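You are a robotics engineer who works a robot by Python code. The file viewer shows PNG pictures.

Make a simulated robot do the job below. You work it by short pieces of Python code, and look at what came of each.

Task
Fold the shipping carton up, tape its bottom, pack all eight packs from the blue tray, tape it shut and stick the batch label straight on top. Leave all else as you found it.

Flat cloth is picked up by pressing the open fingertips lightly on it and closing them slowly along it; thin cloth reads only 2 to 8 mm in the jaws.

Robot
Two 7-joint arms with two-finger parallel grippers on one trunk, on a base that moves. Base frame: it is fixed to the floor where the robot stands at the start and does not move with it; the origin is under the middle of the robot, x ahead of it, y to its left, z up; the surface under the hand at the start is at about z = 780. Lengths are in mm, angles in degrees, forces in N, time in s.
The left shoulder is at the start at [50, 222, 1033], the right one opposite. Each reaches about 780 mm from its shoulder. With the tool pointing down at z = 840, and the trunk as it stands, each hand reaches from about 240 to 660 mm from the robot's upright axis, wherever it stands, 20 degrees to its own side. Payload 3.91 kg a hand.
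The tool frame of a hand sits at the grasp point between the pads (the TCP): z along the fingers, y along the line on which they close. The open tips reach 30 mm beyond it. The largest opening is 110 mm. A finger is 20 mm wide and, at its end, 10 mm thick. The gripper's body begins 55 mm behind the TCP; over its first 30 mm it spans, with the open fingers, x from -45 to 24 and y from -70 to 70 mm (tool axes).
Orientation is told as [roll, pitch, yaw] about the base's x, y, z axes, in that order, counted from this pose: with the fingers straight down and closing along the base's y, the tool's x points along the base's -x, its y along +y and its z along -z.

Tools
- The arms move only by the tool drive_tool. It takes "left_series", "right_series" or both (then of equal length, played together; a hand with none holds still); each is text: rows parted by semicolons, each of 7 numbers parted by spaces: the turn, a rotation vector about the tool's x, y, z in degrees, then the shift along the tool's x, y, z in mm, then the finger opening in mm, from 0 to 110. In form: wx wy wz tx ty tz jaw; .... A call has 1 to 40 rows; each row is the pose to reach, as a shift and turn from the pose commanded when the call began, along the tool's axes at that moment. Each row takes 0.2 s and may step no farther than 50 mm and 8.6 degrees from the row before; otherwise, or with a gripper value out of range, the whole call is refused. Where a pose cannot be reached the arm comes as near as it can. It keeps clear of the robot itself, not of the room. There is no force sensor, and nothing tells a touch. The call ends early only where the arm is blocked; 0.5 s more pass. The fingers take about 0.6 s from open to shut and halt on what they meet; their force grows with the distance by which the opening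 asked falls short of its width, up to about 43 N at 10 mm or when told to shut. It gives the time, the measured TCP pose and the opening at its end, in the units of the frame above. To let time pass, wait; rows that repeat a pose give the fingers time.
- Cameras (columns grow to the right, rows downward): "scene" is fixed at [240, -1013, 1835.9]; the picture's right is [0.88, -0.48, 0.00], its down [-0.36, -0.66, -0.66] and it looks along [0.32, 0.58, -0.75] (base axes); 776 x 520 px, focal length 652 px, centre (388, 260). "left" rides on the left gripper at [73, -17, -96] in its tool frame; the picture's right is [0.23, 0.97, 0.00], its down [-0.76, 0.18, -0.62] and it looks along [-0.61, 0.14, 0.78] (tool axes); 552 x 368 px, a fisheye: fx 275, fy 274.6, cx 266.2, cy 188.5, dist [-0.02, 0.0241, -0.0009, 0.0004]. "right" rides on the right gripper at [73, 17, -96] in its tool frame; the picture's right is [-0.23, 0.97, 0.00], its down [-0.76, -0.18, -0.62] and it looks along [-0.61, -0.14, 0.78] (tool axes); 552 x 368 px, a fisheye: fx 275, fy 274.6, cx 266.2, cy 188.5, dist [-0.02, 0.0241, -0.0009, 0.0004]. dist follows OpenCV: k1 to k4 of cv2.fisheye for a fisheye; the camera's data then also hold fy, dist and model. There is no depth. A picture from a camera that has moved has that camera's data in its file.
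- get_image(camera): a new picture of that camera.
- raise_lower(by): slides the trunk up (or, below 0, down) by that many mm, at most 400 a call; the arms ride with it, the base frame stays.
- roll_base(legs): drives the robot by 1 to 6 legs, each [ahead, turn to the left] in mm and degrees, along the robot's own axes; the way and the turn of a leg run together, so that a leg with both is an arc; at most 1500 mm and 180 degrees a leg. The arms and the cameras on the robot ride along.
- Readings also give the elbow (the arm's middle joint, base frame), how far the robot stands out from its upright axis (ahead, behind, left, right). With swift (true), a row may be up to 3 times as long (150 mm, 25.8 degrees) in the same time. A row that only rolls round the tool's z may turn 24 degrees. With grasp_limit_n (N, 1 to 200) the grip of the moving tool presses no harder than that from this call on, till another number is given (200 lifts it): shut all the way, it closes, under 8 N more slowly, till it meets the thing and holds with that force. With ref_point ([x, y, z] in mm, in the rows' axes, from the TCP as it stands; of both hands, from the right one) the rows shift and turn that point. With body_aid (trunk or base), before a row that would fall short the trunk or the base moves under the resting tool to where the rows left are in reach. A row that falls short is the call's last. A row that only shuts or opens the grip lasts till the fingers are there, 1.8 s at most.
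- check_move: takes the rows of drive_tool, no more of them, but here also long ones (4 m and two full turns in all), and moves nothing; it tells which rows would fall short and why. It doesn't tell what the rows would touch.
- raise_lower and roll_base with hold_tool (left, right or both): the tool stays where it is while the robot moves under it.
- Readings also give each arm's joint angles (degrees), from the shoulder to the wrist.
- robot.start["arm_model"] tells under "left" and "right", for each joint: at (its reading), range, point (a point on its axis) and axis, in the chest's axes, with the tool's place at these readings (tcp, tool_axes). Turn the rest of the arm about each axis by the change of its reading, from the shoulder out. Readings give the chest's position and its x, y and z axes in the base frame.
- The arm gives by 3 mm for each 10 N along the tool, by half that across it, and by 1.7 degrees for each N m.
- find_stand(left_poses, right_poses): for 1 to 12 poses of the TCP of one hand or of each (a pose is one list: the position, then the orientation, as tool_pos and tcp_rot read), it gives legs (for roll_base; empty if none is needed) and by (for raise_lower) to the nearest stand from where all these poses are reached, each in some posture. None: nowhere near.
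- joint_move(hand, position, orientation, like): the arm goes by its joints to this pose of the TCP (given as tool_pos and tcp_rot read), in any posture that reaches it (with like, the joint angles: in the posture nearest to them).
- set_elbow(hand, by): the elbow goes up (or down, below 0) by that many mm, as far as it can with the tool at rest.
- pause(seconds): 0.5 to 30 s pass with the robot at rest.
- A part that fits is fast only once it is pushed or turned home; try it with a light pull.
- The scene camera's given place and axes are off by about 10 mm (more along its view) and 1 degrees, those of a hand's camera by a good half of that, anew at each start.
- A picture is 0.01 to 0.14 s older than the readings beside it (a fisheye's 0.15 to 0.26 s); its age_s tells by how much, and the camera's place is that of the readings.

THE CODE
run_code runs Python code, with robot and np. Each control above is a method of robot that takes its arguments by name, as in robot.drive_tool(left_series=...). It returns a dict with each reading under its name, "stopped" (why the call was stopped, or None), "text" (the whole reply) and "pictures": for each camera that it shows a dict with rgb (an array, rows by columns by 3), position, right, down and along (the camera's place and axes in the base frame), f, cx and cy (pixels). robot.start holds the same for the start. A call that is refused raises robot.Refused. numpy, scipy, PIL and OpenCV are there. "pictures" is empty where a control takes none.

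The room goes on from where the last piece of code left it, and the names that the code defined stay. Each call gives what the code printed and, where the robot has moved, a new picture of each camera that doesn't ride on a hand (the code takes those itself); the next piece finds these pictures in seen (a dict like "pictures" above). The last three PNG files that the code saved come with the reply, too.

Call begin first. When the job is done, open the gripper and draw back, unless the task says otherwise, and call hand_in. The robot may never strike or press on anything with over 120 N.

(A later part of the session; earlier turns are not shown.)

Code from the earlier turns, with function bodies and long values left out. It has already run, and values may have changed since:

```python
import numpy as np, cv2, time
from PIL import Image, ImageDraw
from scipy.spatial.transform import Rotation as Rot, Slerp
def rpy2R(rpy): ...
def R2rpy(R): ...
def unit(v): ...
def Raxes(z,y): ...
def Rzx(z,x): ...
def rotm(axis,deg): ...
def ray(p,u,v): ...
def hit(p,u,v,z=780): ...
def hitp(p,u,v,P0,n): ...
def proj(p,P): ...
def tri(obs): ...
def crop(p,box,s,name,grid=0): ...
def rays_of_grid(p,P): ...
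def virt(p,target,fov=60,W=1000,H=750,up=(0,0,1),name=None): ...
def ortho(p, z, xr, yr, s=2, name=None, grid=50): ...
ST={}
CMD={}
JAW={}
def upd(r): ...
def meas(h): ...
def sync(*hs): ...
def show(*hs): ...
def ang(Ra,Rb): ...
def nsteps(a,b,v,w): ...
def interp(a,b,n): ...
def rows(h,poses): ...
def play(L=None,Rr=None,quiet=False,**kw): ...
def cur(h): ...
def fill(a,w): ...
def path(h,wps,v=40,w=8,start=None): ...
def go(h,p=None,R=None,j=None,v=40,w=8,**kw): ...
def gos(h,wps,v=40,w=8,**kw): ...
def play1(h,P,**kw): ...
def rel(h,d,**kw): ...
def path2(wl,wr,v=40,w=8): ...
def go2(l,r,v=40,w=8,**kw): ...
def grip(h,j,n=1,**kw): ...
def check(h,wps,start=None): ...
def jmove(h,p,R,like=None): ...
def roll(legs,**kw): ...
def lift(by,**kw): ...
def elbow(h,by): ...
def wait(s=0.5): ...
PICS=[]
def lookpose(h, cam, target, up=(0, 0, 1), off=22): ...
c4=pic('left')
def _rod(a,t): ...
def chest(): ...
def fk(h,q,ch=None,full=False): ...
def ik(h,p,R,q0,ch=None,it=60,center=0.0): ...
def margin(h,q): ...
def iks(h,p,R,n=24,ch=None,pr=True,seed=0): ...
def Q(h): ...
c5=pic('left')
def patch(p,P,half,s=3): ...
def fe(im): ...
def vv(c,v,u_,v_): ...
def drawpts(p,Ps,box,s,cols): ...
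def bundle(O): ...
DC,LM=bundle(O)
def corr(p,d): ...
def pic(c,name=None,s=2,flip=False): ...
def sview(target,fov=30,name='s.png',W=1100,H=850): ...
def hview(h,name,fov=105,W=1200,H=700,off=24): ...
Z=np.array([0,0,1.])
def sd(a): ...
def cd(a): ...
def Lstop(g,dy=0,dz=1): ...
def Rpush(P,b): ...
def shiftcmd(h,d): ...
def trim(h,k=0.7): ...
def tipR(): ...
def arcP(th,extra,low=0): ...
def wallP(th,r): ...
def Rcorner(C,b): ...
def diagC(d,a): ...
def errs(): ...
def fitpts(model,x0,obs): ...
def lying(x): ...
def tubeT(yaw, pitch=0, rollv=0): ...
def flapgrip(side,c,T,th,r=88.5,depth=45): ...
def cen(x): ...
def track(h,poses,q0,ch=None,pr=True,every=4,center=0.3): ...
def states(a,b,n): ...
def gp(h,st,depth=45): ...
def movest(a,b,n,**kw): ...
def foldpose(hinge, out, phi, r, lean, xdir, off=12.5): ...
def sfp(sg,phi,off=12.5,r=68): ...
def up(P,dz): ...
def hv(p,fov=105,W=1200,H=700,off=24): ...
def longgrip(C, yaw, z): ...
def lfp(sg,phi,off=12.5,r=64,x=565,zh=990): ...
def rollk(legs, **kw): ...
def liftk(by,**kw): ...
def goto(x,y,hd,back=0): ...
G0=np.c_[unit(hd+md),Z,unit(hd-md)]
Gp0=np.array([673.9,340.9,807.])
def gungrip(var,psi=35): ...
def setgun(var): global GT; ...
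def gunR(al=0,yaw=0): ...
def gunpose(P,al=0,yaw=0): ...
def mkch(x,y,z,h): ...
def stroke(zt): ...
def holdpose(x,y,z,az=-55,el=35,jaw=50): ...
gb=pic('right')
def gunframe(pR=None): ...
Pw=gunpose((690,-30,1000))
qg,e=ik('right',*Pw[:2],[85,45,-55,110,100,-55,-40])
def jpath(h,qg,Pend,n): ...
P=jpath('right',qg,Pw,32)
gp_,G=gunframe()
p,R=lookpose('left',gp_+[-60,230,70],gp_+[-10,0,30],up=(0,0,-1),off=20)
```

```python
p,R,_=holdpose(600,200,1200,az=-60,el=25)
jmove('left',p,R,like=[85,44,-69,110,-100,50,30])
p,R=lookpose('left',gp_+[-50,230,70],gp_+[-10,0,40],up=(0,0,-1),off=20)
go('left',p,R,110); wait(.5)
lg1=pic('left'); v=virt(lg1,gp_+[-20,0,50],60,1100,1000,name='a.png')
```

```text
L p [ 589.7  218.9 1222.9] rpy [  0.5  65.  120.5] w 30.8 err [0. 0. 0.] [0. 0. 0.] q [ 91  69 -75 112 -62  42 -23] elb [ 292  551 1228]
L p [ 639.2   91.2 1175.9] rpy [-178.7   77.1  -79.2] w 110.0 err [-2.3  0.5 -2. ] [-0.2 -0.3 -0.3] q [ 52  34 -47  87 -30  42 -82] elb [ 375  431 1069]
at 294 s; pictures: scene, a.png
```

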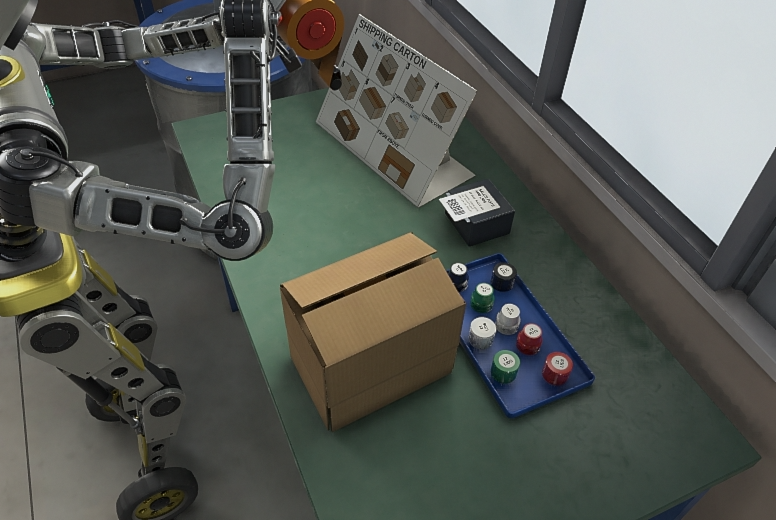

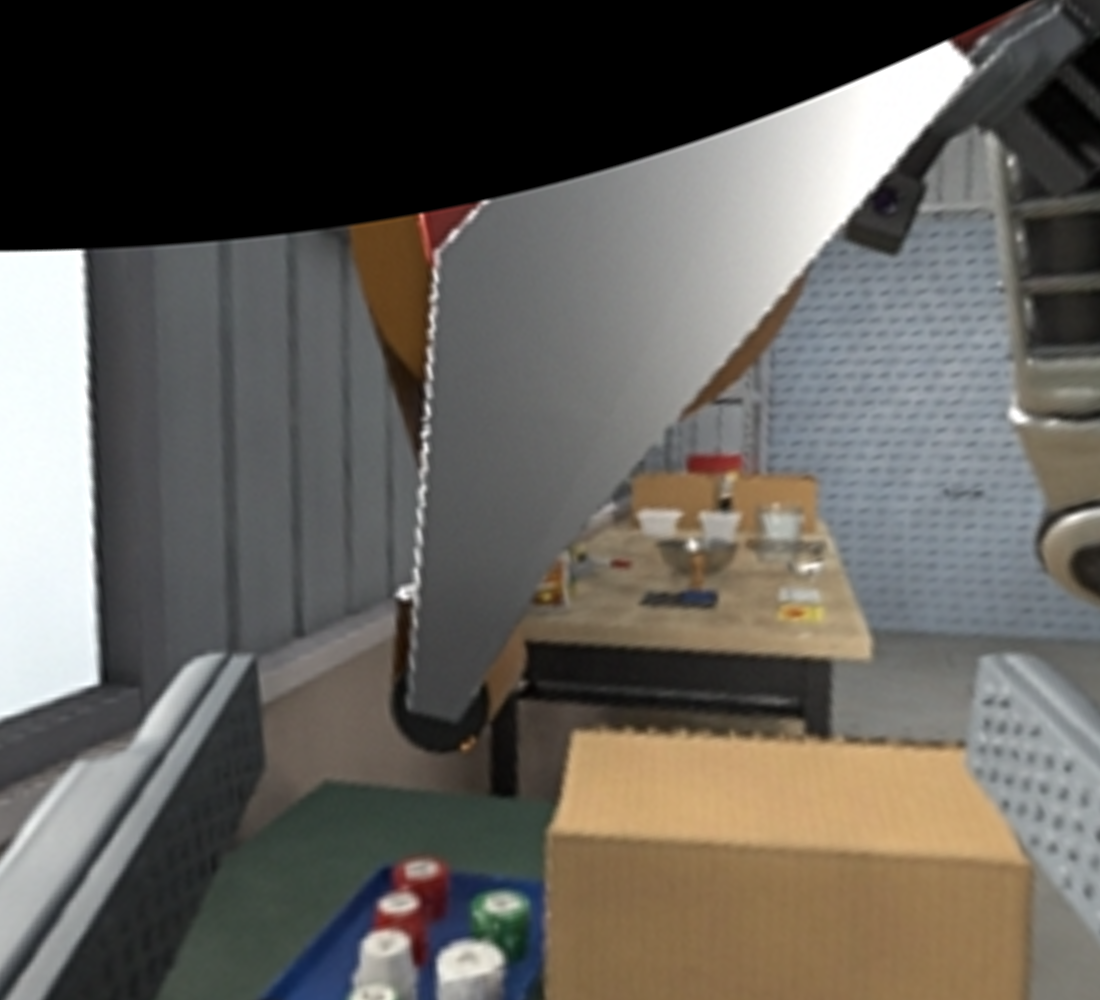

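```python
gp_,G=gunframe()
def planeview(p,O,ax,ay,xr,yr,s,name=None,grid=10):
    xs=np.arange(xr[0],xr[1],1/s); ys=np.arange(yr[1],yr[0],-1/s); A,B=np.meshgrid(xs,ys)
    im=Image.fromarray(rays_of_grid(p,O+A[...,None]*ax+B[...,None]*ay)); d=ImageDraw.Draw(im)
    if grid:
        for a in range(int(-(-xr[0]//grid)*grid),int(xr[1]),grid):
            u=(a-xr[0])*s; d.text((u-6,2),str(a),fill=(255,255,0))
            for b in range(int(-(-yr[0]//grid)*grid),int(yr[1]),grid):
                v_=(yr[1]-b)*s; k=5 if(a==0 and b==0) else 2; d.line([u-k,v_,u+k,v_],fill=(0,255,255)); d.line([u,v_-k,u,v_+k],fill=(0,255,255))
        for b in range(int(-(-yr[0]//grid)*grid),int(yr[1]),grid): d.text((2,(yr[1]-b)*s-5),str(b),fill=(255,255,0))
    if name: im.save(name)
    return np.array(im)
planeview(lg1,gp_-26*G[:,1],G[:,0],G[:,2],(-50,130),(-30,150),5.5,'a.png')
c5c=corr(c5,DC['left']); c4c=corr(c4,DC['left'])
ims=[planeview(c,Gp0+25*Z,G0[:,0],G0[:,2],(-50,60),(-30,110),6) for c in(c5c,c4c)]
Image.fromarray(np.hstack(ims)).save('b.png')
```

```text
at 294 s; pictures: a.png, b.png
```

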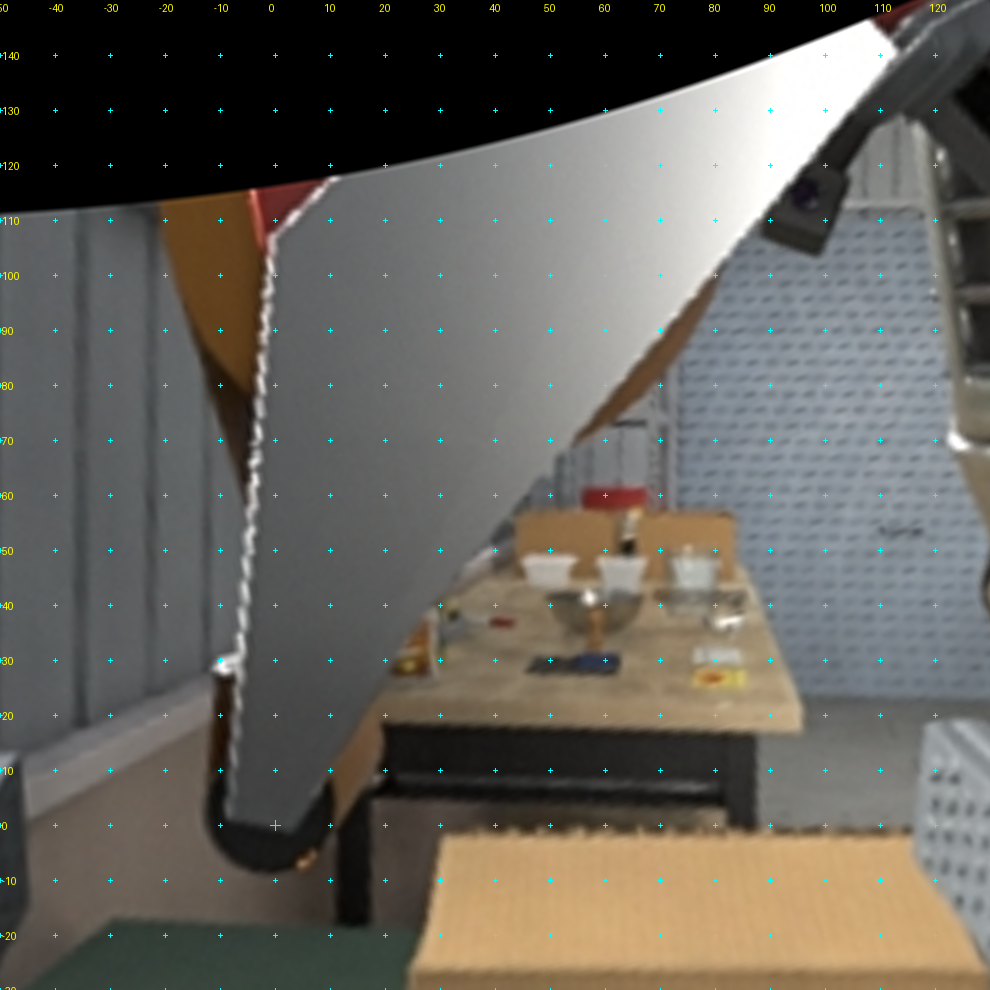

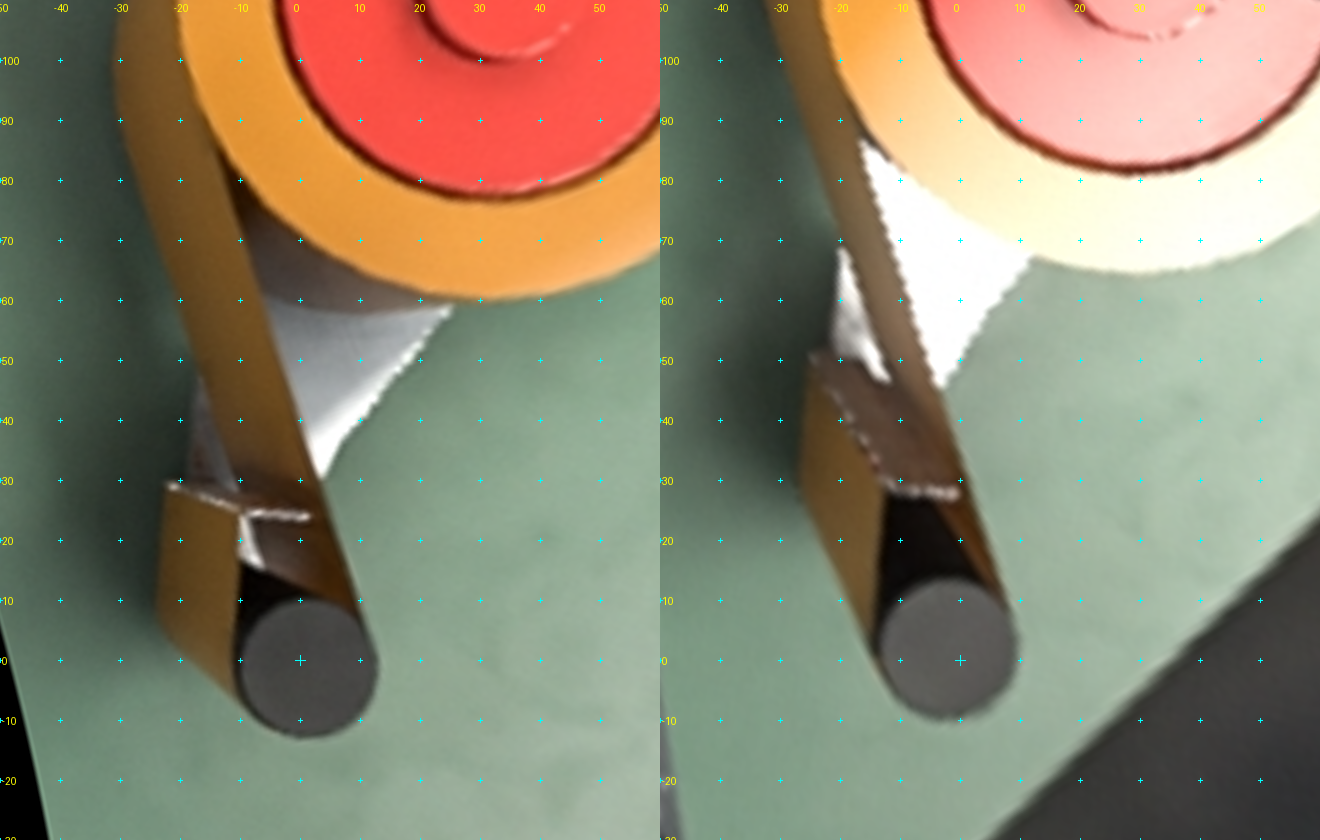

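```python
p,R,_=holdpose(590,180,1230,az=-55,el=35)
go('left',p,R,50)
if ST['left_elbow'][2]<1170: elbow('left',1190-ST['left_elbow'][2])
goto(60,-345,0,back=40)
show()
s=pic('scene'); crop(s,(260,200,500,450),4.5,'a.png',20)
hview('left','b.png');
```

```text
L p [ 579.3  196.1 1257.3] rpy [ -0.5  54.8 124.7] w 50.1 err [0.1 0.7 1.9] [ 0.3 -0.1  0.1] q [111  62 -86 112 -71  52  -2] elb [ 312  532 1274]
[[ -40.    0.]
 [   0.   89.]
 [-402.    0.]
 [   0.  -89.]]
None [50.3, -345.6, -1.1] [513.0, 293.0, 539.0, 476.0] []
L p [ 516.3 -211.5 1255.3] rpy [ -0.3  55.  123.8] w 50.1 err [0.1 0.7 1.9] [ 0.3 -0.1  0.1] q [110  62 -85 112 -70  52  -2] elb [ 254  128 1275]
R p [ 511.3 -439.7 1321.6] rpy [-60.3 -35.1 134.2] w 22.0 err [ 1.8 -0.8 -1. ] [ 0.1 -0.2 -0.1] q [ 77  39 -33 106  94 -73 -51] elb [ 324 -749 1182]
at 307 s; pictures: scene, a.png, b.png
```

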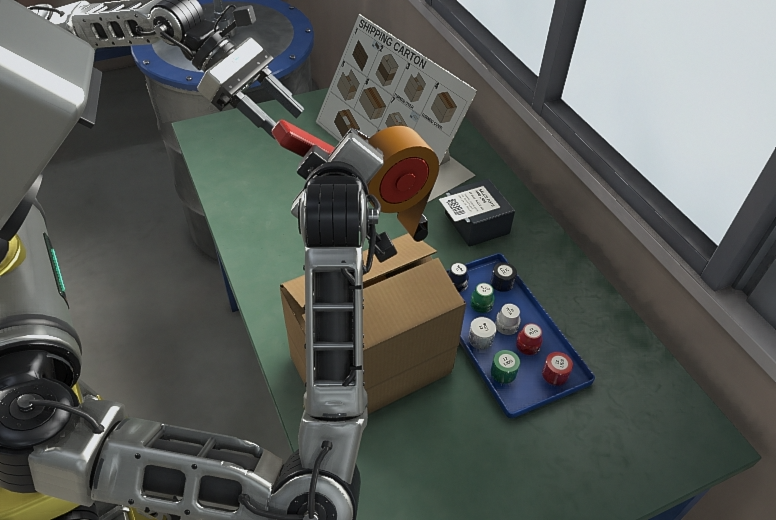

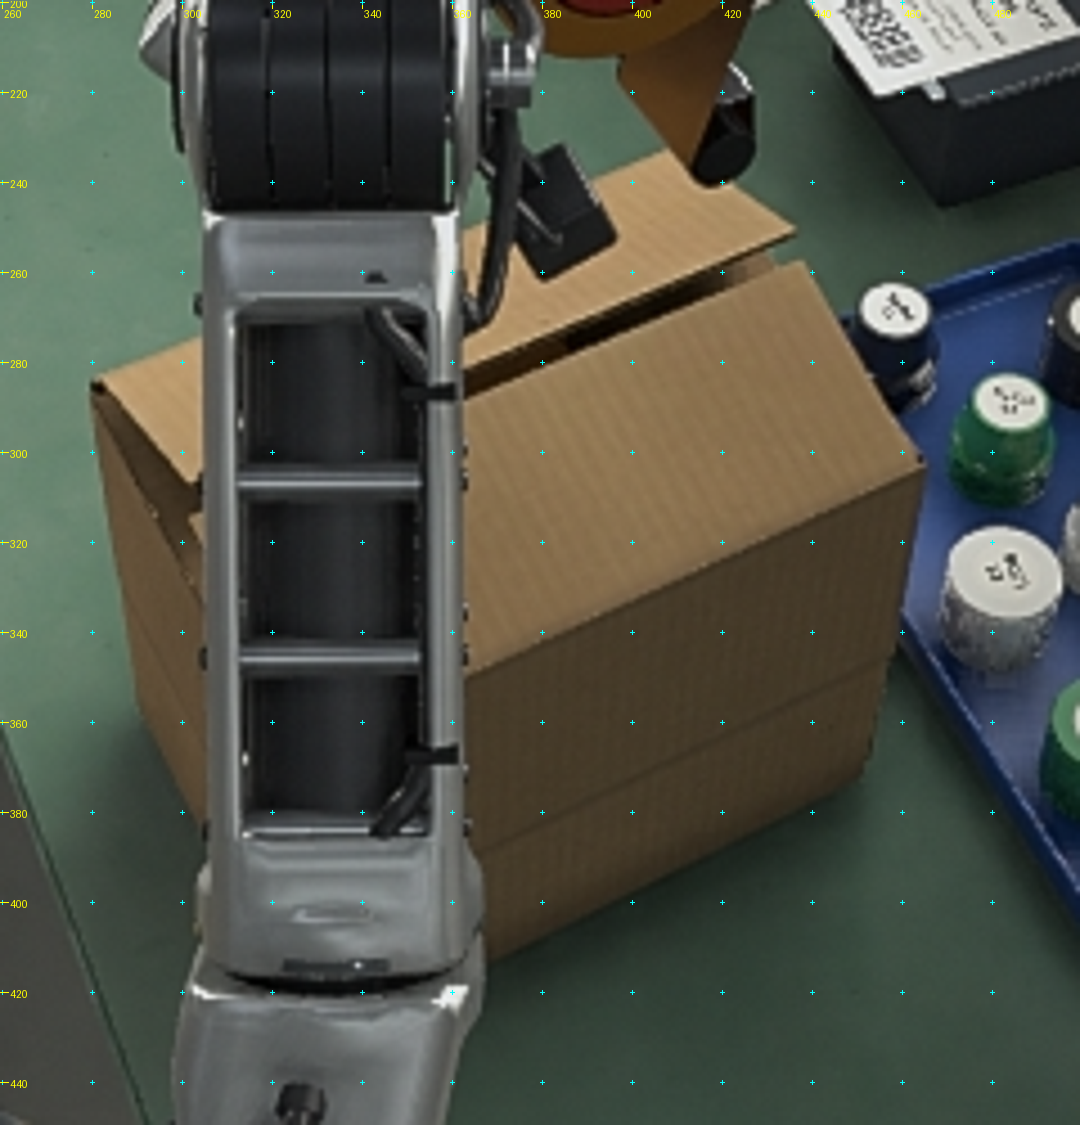

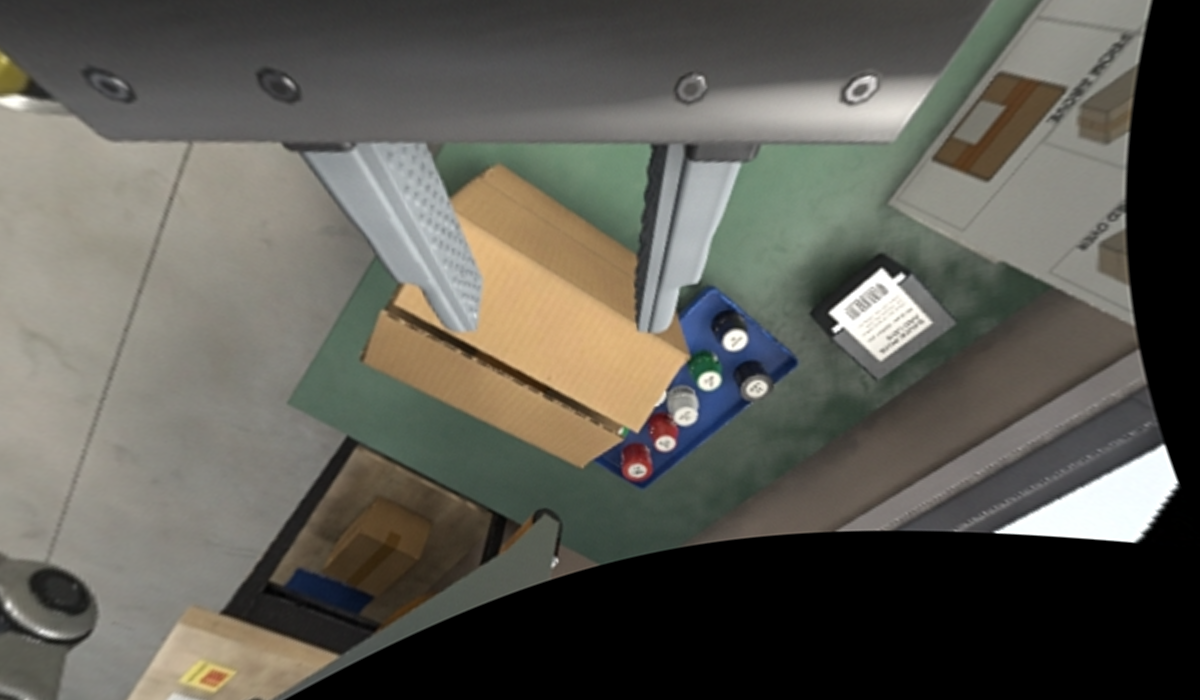

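```python
vl=hv(PICS[-1])
def boxm(x,zt=990):
    cx,cy,yaw,sk,aL,aR=x[:6]; C=np.array([cx,cy,zt]); ex=np.array([cd(yaw),sd(yaw),0]); ey=np.array([-sd(yaw+sk),cd(yaw+sk),0]); en=np.array([-sd(yaw),cd(yaw),0]); M={}
    for e,se in(('n',-1),('f',1)):
        for sname,sg,a in(('L',1,aL),('R',-1,aR)):
            M['c'+sname+e]=C+se*131.5*ex+sg*92.5*ey
            M['g'+sname+e]=C+se*129*ex+sg*92.5*ey; M['g'+sname+e][2]=780
            M['t'+sname+e]=C+se*127.5*ex+sg*91.3*ey+91*(-sg*en*cd(a)+Z*sd(a))+1.5*Z
    return M
obs=[(s,'cLn',(279.7,284.5)),(s,'cRf',(464.8,302.5)),(s,'tLf',(436.3,250.3)),(s,'tRf',(438,257.5)),(s,'tRn',(302,313.5)),(s,'tLn',(302.5,306.5)),
     (vl,'cLf',(690,356)),(vl,'tLf',(637,431)),(vl,'tRf',(621,437)),(vl,'cRf',(585,467)),(vl,'cRn',(361,358)),(vl,'tRn',(384,310)),(vl,'tLn',(391,303))]
xb=fitpts(boxm,[575,-400,0,0,25,25],obs)
```

```text
fit [ 579.2 -409.5   -0.    -1.5   19.8   19.2] res [-0.8 -0.5  2.2 -0.5  0.9  0.3  0.3 -1.4 -0.6 -0.1 -1.3  0.5  0.1  0.1 -0.4  1.5  5.2 -0.2 -1.7  0.6 -2.   1.3 -2.1 -1.   0.6 -0.4]
at 307 s; pictures: none, as the robot has not moved
```

```python
rollk([[50,0]])
BX,BY=579.2,-409.5
def hold(x,dy,z,jaw=56,az=-55,el=35): return holdpose(x,BY+dy,z,az,el,jaw)
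check('left',[hold(505,60,1100)[:2],hold(505,0,1040)[:2],hold(505,0,986)[:2]])
check('right',[gunpose((740,BY,1080),-35)[:2],gunpose((740,BY,935),-35)[:2],gunpose((720,BY,935),-35)[:2],gunpose((720,BY,1005),-30)[:2],gunpose((620,BY,1005),-10)[:2]])
gos('left',[hold(505,80,1130),hold(505,0,1045)]); trim('left')
hview('left','b.png');
```

```text
None [98.3, -347.2, -1.2] [513.0, 293.0, 539.0, 476.0] []
every row is in reach
right hand would fall short: row 1, 2 (row 1: the arm is stretched; short by 11.0 mm and 2.0 degrees; another posture of the arm reaches the last pose; with body_aid the robot looks for a place from which the rows are in reach)
L p [ 493.1 -391.6 1070.2] rpy [ -0.5  54.9 124.7] w 56.0 err [-1.1  2.5 -0.2] [ 0.2 -0.2  0.1] q [  89   34  -98  128 -142   48   62] elb [ 414   22 1214]
at 310 s; pictures: scene, b.png
```

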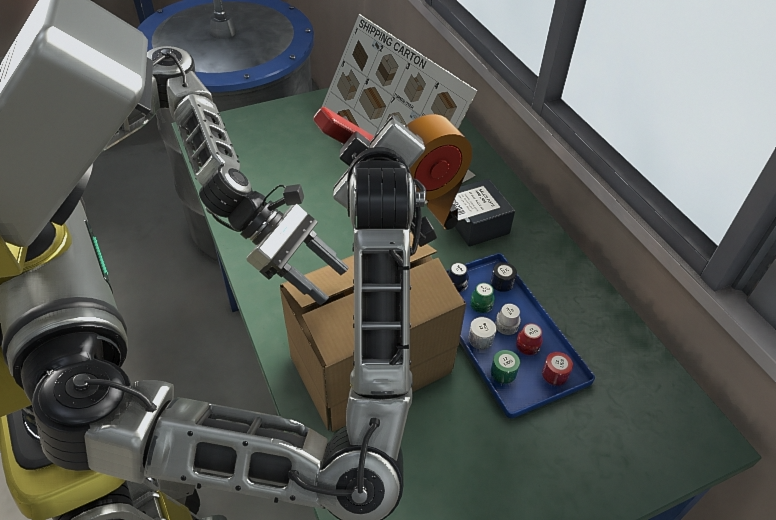

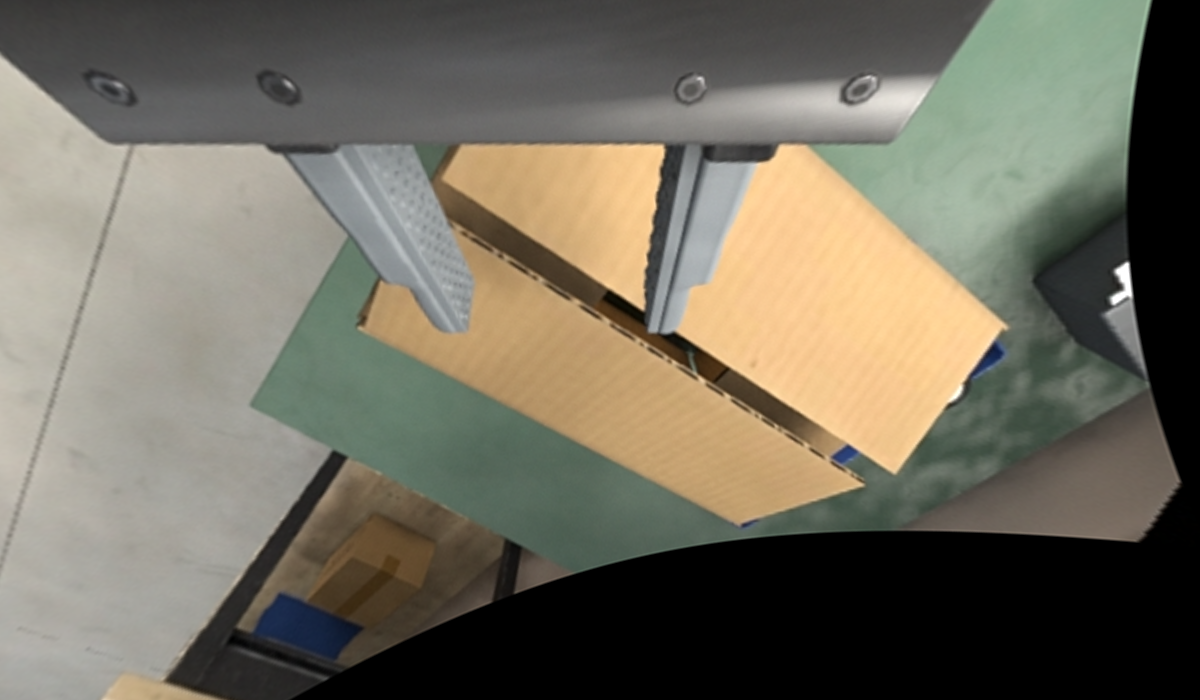

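```python
go('left',*hold(505,0,1000),v=8,quiet=True); print(*errs()[:2])
for z in(995,991,988,986):
    go('left',*hold(505,0,z),quiet=True); p,R=meas('left'); print(z,*errs()[:2],p+R@[-10,0,30])
vl=hview('left','b.png'); ortho(PICS[-1],992,(420,740),(-530,-290),3.3,'a.png',20);
```

```text
[-0.4 -1.2  1.3] [-0.1 -0.4  0.1]
995 [ 0.6 -0.2  3.1] [-0.1 -0.4  0. ] [ 505.8 -409.8  998.2]
991 [ 0.9 -0.7  2.6] [-0.1 -0.3 -0.1] [ 506.  -410.3  993.7]
988 [-0.1 -0.7  5.4] [-0.3 -0.4 -0.1] [ 505.1 -410.4  993.6]
986 [ 0.1 -0.8  7.3] [-0.6 -0.5 -0.2] [ 505.3 -410.6  993.6]
at 314 s; pictures: scene, b.png, a.png
```

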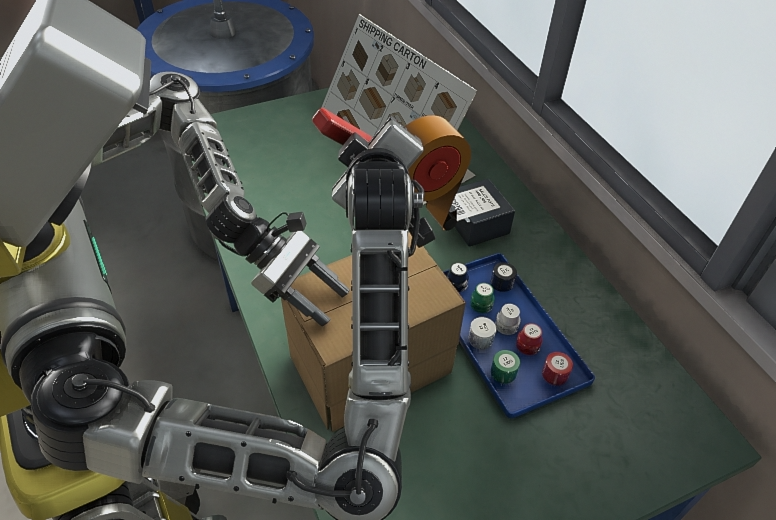

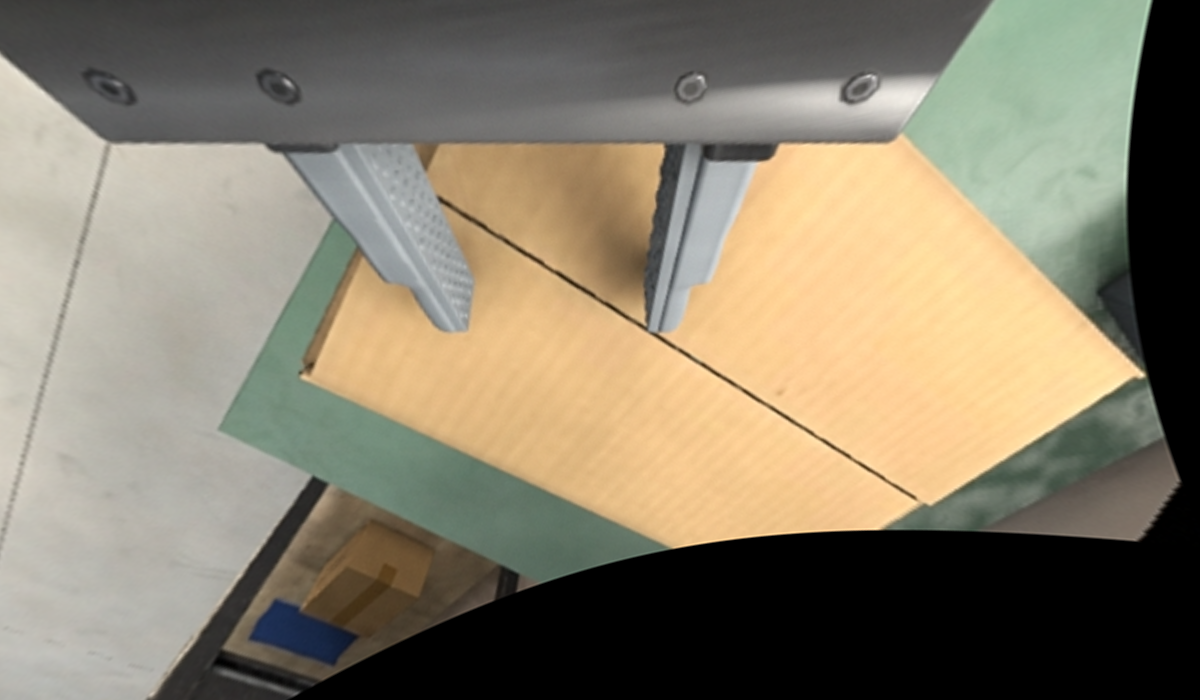

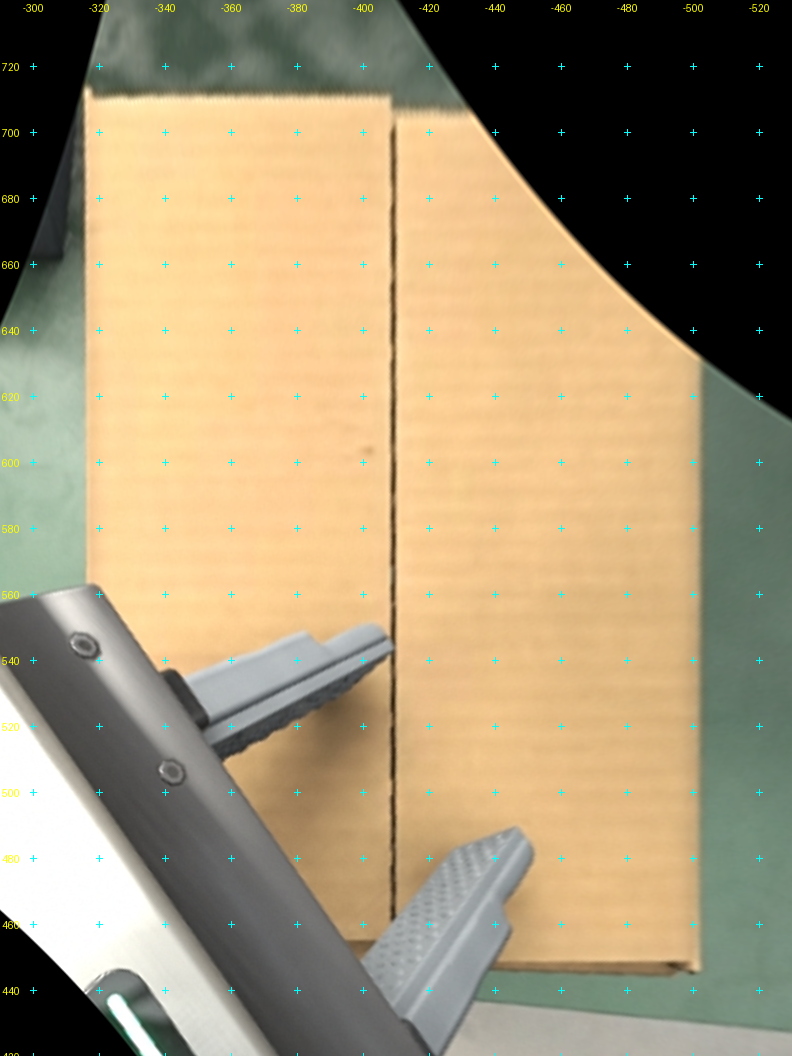

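```python
BY=-409.3
go('left',*hold(505,0,987,jaw=52)); go('left',*hold(505,0,987,jaw=48),quiet=True)
gos('right',[gunpose((735,BY,1060),-15),gunpose((742,BY,1000),-25),gunpose((742,BY,945),-35)],v=25,w=5)
print(gunframe()[0])
l=pic('left'); ortho(l,993,(420,780),(-530,-290),3,'a.png',20);
sview((715,BY,1000),22,'b.png');
```

```text
L p [ 494.1 -394.5 1018.7] rpy [ -0.2  55.8 124.5] w 52.2 err [-0.1 -0.6  6.3] [-0.6 -0.5 -0.3] q [  79   34  -99  125 -154   45   62] elb [ 411   21 1164]
R p [ 743.3 -415.1 1145.2] rpy [-19.  -53.8 105.4] w 22.0 err [ 1.5 -0.3  1.2] [ 0.3 -0.8  0. ] q [ 84   8 -42  26  97 -84 -83] elb [ 439 -599 1201]
[ 746.2 -408.6  946.3]
at 318 s; pictures: scene, a.png, b.png
```

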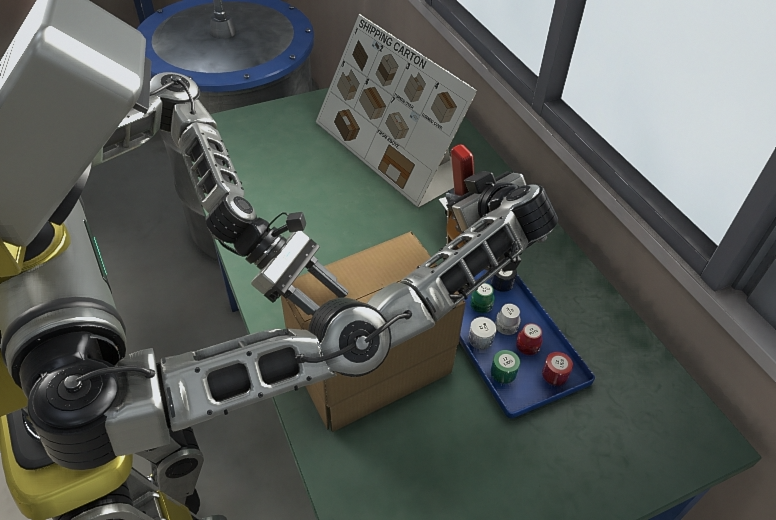

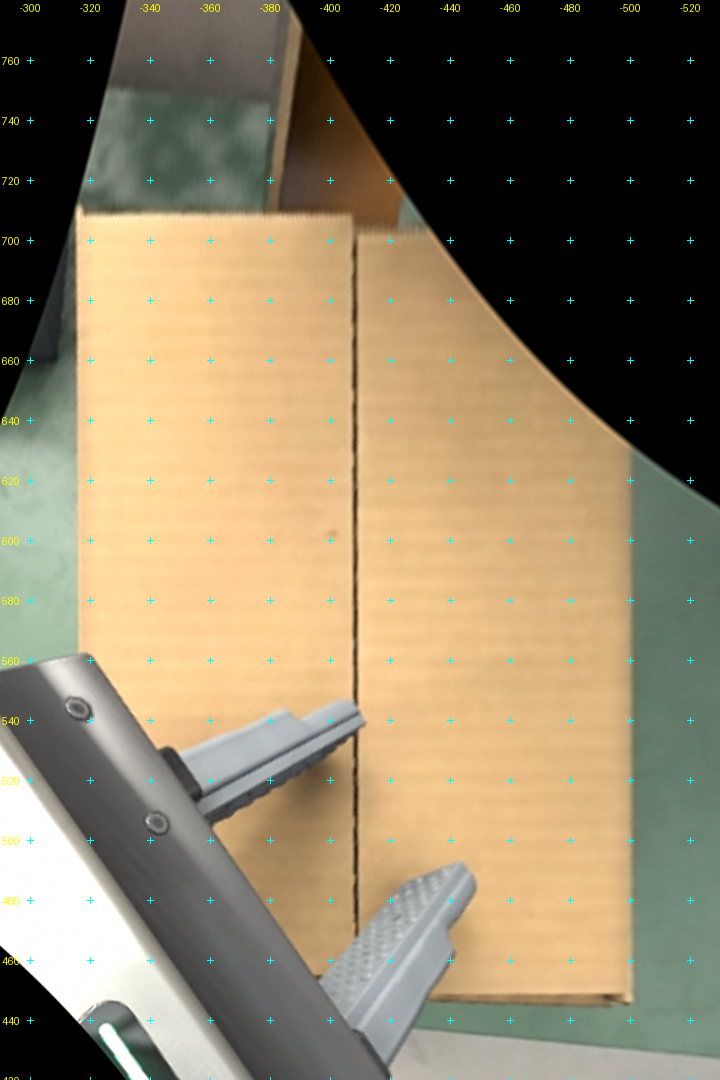

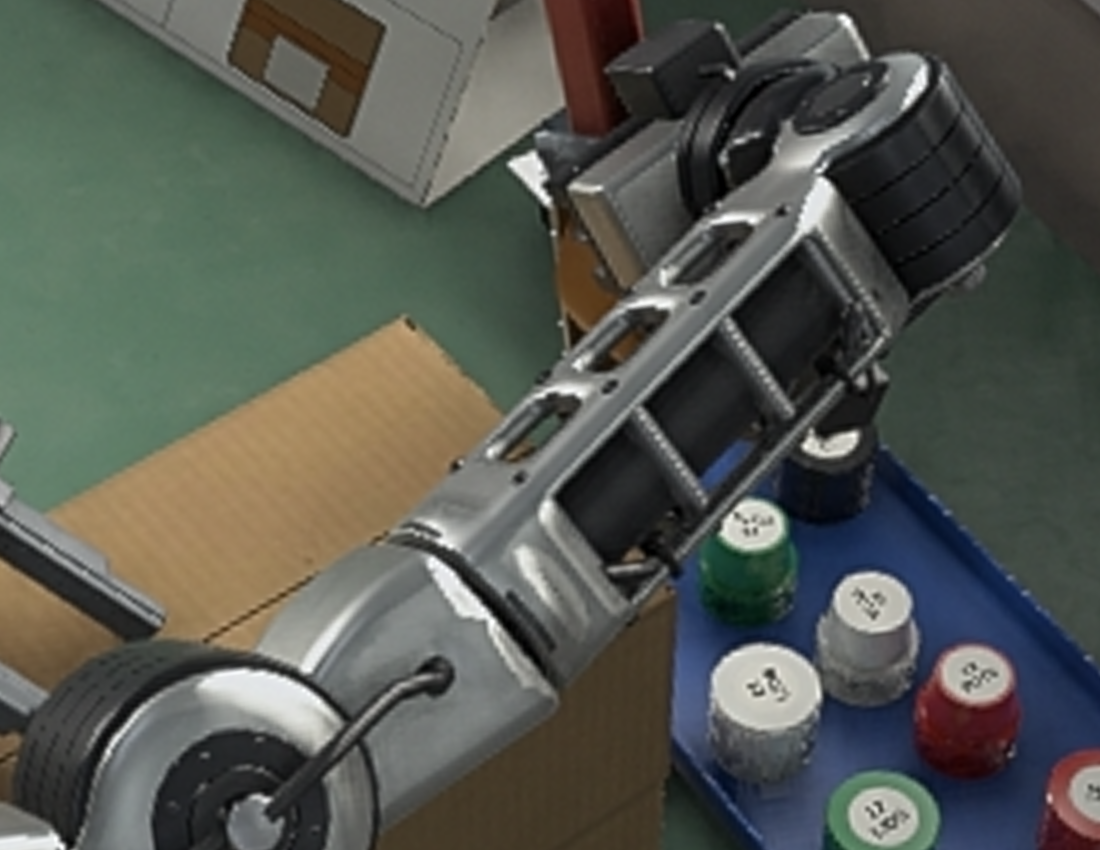

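```python
trim('right',0.8)
def gerr():
    p,R=meas('right'); g=gunframe()[0]; gc=gunframe(CMD['right'])[0]
    return g,g-gc,Rot.from_matrix(R@CMD['right'][1].T).as_rotvec(degrees=True)
def gun(x,z,al,y=None,v=10,w=4,pr=True):
    ok=go('right',*gunpose((x,BY if y is None else y,z),al),v=v,w=w,quiet=True)
    if pr: print((x,z,al),*gerr(),ST['right_width'],'L',errs()[0])
    return ok
BY=-408.8
for x in(734,728,724,721,718,715,712):
    gun(x,937,-35)
    if gerr()[1][0]>8: break
l=pic('left'); ortho(l,993,(420,780),(-530,-290),3,'a.png',20);
```

```text
(734, 937, -35) [ 732.6 -411.   936.5] [-1.4 -2.2 -0.5] [-0.1  0.4 -0.2] 22.0 L [-0.2 -1.2  6.3]
(728, 937, -35) [ 725.2 -410.3  935.9] [-2.8 -1.5 -1.1] [-0.1  0.5  0.2] 22.0 L [-0.2 -1.2  6.3]
(724, 937, -35) [ 722.9 -409.1  938.1] [-1.1 -0.3  1.1] [-0.1  0.5  0.1] 22.0 L [-0.2 -1.2  6.3]
(721, 937, -35) [ 721.6 -409.3  937.4] [ 0.6 -0.5  0.4] [-0.2  0.1 -0.1] 22.0 L [-0.2 -1.2  6.3]
(718, 937, -35) [ 722.3 -409.7  936.7] [ 4.3 -0.9 -0.3] [-0.2 -0.6 -0.2] 22.0 L [-0.1 -1.3  6.3]
(715, 937, -35) [ 720.7 -410.1  936.8] [ 5.7 -1.3 -0.2] [-0.2 -1.  -0.4] 22.0 L [ 0.2 -1.2  6.3]
(712, 937, -35) [ 717.2 -408.6  936.4] [ 5.2  0.2 -0.6] [-0.2 -1.1 -0.4] 22.0 L [ 0.  -1.2  6.3]
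at 322 s; pictures: scene, a.png
```

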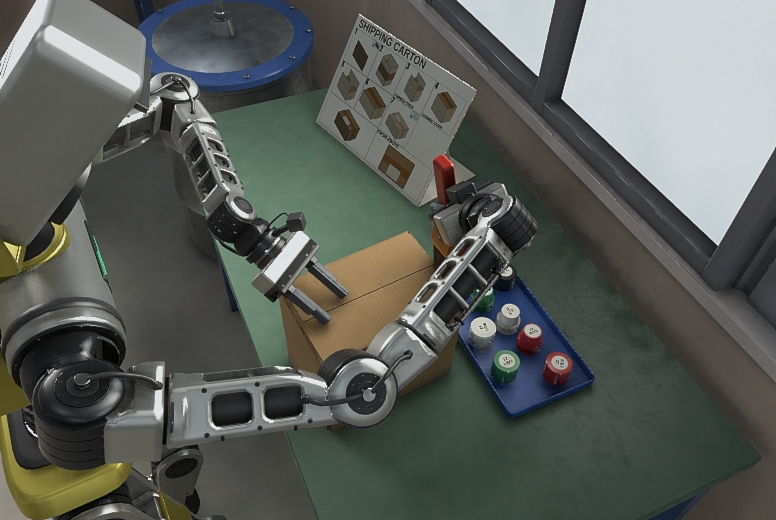

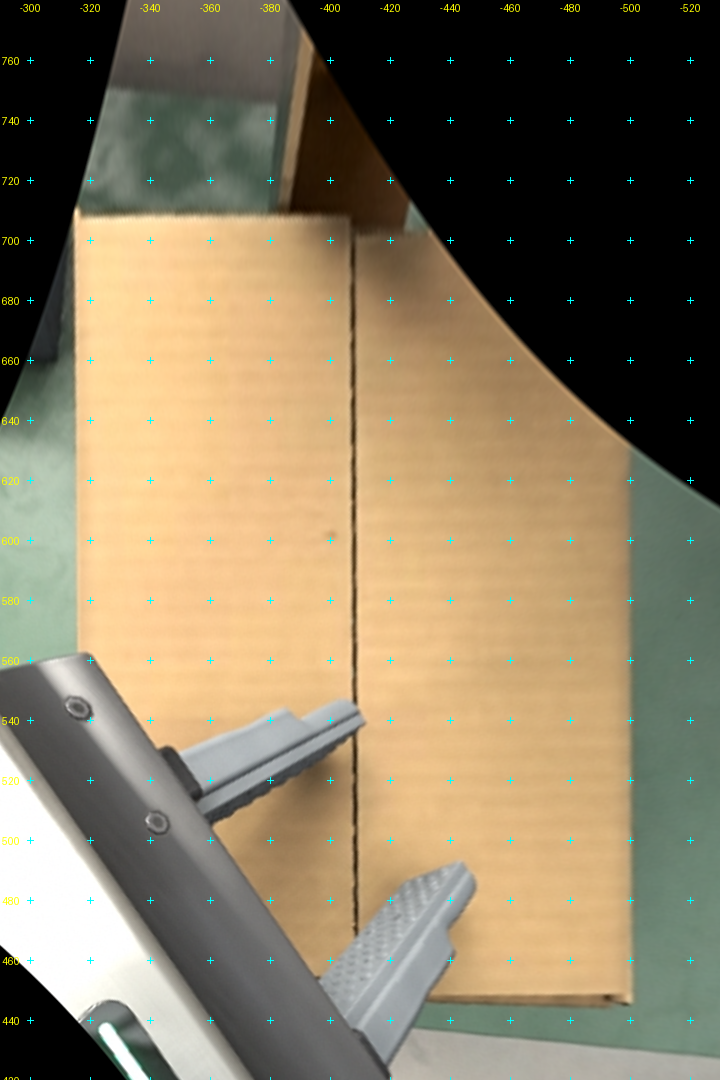

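```python
def seat(name='a.png'):
    g=pic('right'); A=gb['rgb'][:230].astype(float); B=g['rgb'][:230]
    red=lambda I:(I[...,0]>1.6*I[...,1])&(I[...,0]>1.5*I[...,2])&(I[...,0]>50)
    cs,_=cv2.findContours(cv2.resize(red(A).astype(np.uint8),None,fx=2.5,fy=2.5,interpolation=cv2.INTER_NEAREST),cv2.RETR_EXTERNAL,cv2.CHAIN_APPROX_NONE)
    im=np.array(Image.fromarray(B).resize((1380,575),Image.BICUBIC)); cv2.drawContours(im,[c for c in cs if len(c)>100],-1,(0,255,255),1)
    Image.fromarray(im).save(name)
seat()
```

```text
at 322 s; pictures: a.png
```

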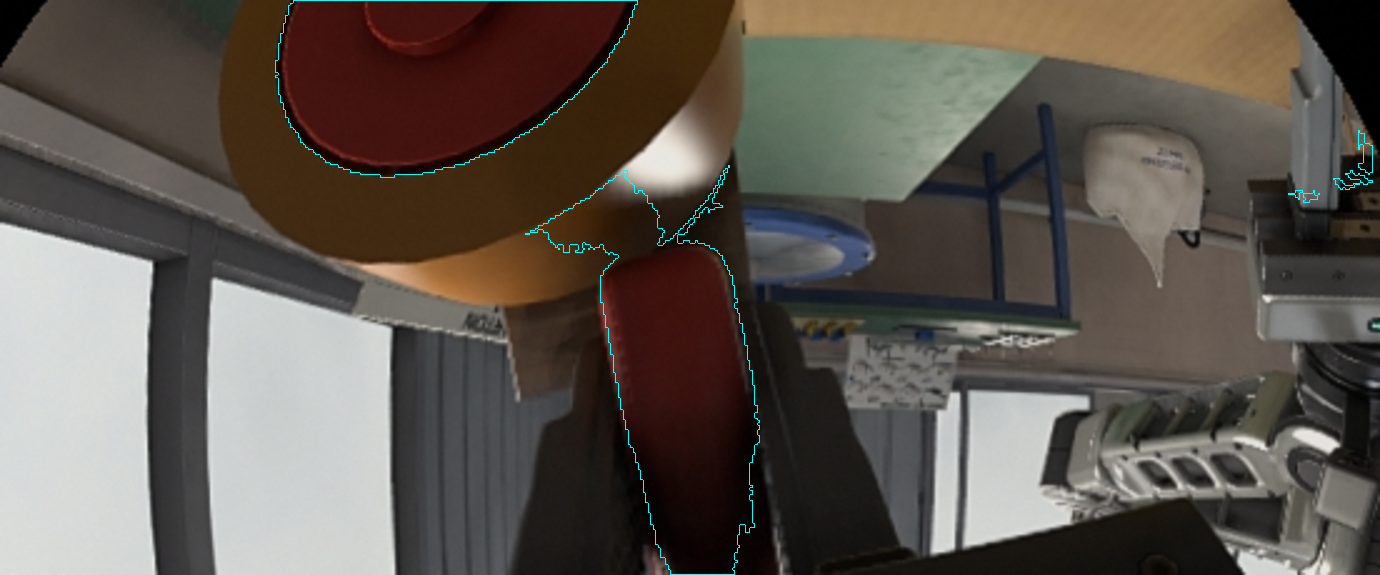

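```python
gun(713,960,-35,v=8); gun(713,985,-35,v=8); gun(713,993,-35,v=8)
for ph in(30,60,90):
    gun(710+12*cd(ph)-9*cd(ph),993+11.7*sd(ph)-2*sd(ph),-35,v=5)
gun(695,1002.5,-30,v=5); gun(675,1002,-22,v=6)
l=pic('left'); ortho(l,993,(420,780),(-530,-290),3,'a.png',20);
sview((690,BY,1000),22,'b.png');
```

```text
(713, 960, -35) [ 717.3 -411.4  960.2] [ 4.3 -2.6  0.2] [-0.3 -0.7 -0.4] 22.0 L [ 0.2 -1.1  6.3]
(713, 985, -35) [ 718.3 -410.8  984.3] [ 5.3 -2.  -0.7] [-0.3 -0.6 -0.1] 22.0 L [ 0.1 -1.1  6.3]
(713, 993, -35) [ 716.  -410.   993.1] [ 3.  -1.2  0.1] [-0.3 -0.6 -0.1] 22.0 L [ 0.1 -1.1  6.3]
(np.float64(712.5980762113534), np.float64(997.85), -35) [ 713.2 -409.9  997.9] [ 0.6 -1.1  0. ] [-0.2  0.2 -0.2] 22.0 L [ 0.  -1.1  6.3]
(np.float64(711.5), np.float64(1001.4004464167091), -35) [ 711.2 -409.2 1001. ] [-0.3 -0.4 -0.4] [-0.2  0.2 -0.4] 22.0 L [ 0.  -1.1  6.3]
(np.float64(710.0), np.float64(1002.7), -35) [ 709.2 -408.8 1003.1] [-0.8 -0.   0.4] [-0.1  0.2 -0.2] 22.0 L [-0.1 -1.1  6.3]
(695, 1002.5, -30) [ 694.6 -409.8 1005.1] [-0.4 -1.   2.6] [-0.2  0.1 -0.3] 22.0 L [-0.2 -0.5  7.3]
(675, 1002, -22) [ 676.4 -409.1 1004.2] [ 1.4 -0.3  2.2] [ 0.1 -0.5 -0.2] 22.0 L [-0.2 -0.4  7.3]
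at 330 s; pictures: scene, a.png, b.png
```

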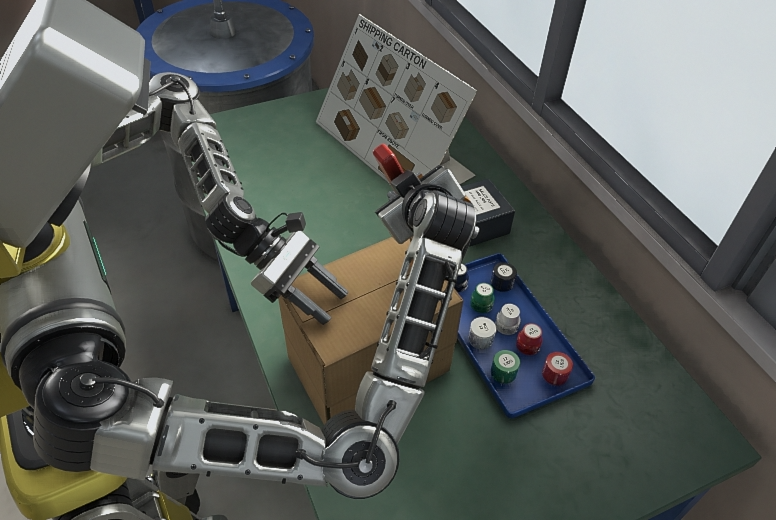

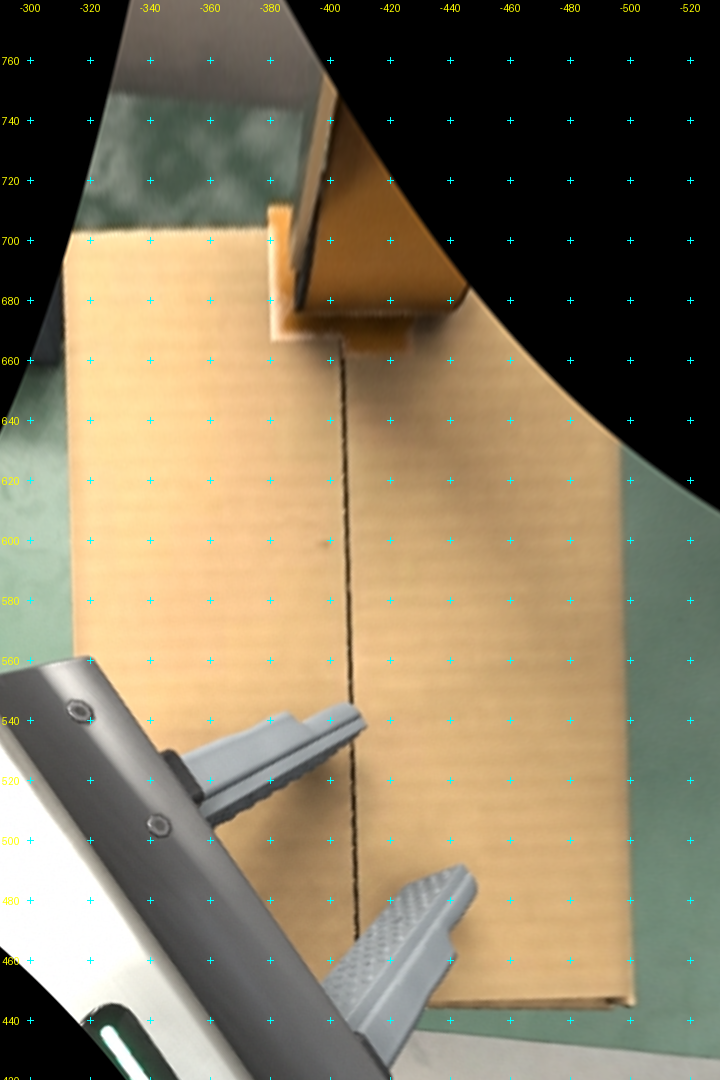

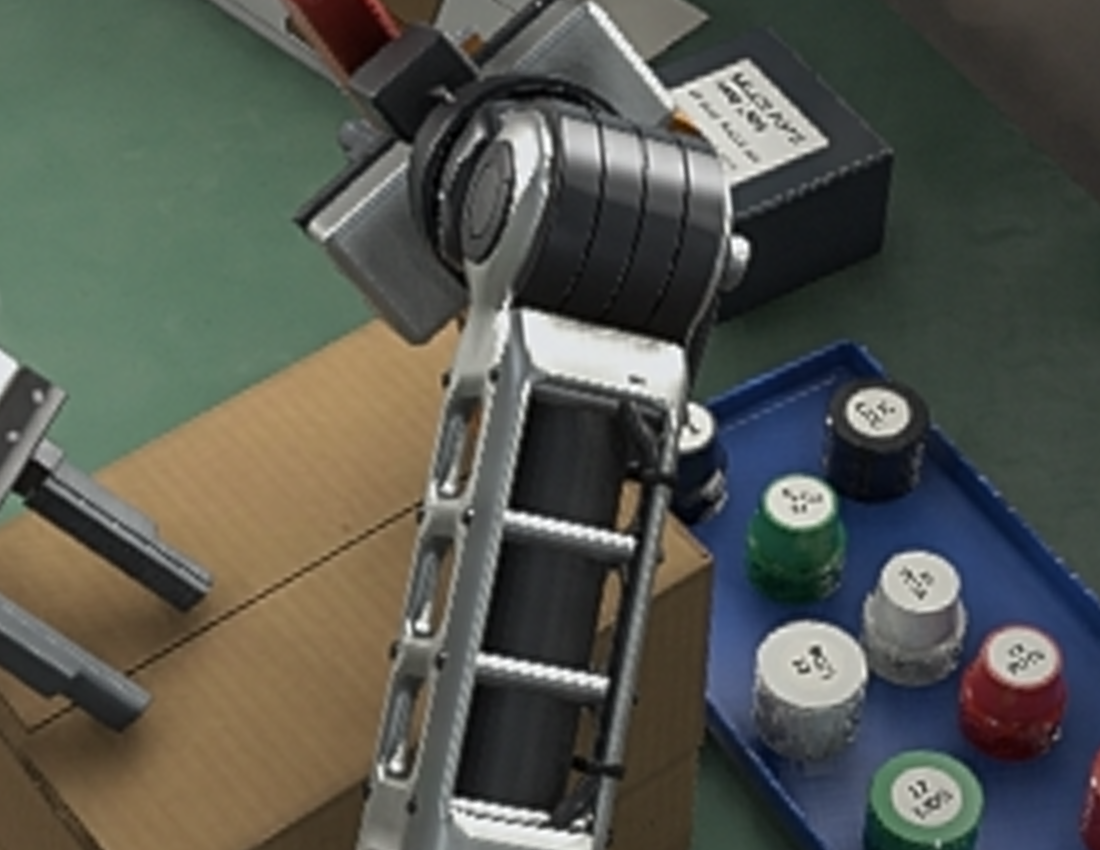

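```python
def sy(x): return -404-0.027*(660-x)-3.5
gun(650,1001.5,-14,sy(650),v=8); gun(625,1001,-7,sy(625),v=8); gun(595,1000.5,0,sy(595),v=8)
l=pic('left'); ortho(l,993,(420,780),(-530,-290),3,'a.png',20);
sview((640,BY,1000),26,'b.png'); show()
```

```text
(650, 1001.5, -14) [ 651.3 -407.6 1004.3] [1.3 0.1 2.8] [ 0.  -0.3  0.1] 22.0 L [-0.1 -0.4  7.3]
(625, 1001, -7) [ 626.3 -408.9 1003.7] [ 1.3 -0.5  2.7] [-0.  -0.2 -0.4] 22.0 L [ 0.  -0.4  7.3]
(595, 1000.5, 0) [ 594.8 -410.1 1003.2] [-0.2 -0.8  2.7] [ 0.  -0.6 -0.2] 22.0 L [ 0.  -0.4  7.3]
L p [ 494.2 -394.3 1019.7] rpy [ -0.3  55.7 124.6] w 47.8 err [ 0.  -0.4  7.3] [-0.5 -0.5 -0.2] q [  79   34  -99  125 -154   46   62] elb [ 409   23 1164]
R p [ 478.8 -415.2 1164.9] rpy [-61.  -34.8 135.5] w 22.0 err [-1.9 -0.4  1.5] [ 0.  -0.6 -0.2] q [ 46  51 -34 136  78 -55 -46] elb [ 292 -793 1095]
at 335 s; pictures: scene, a.png, b.png
```

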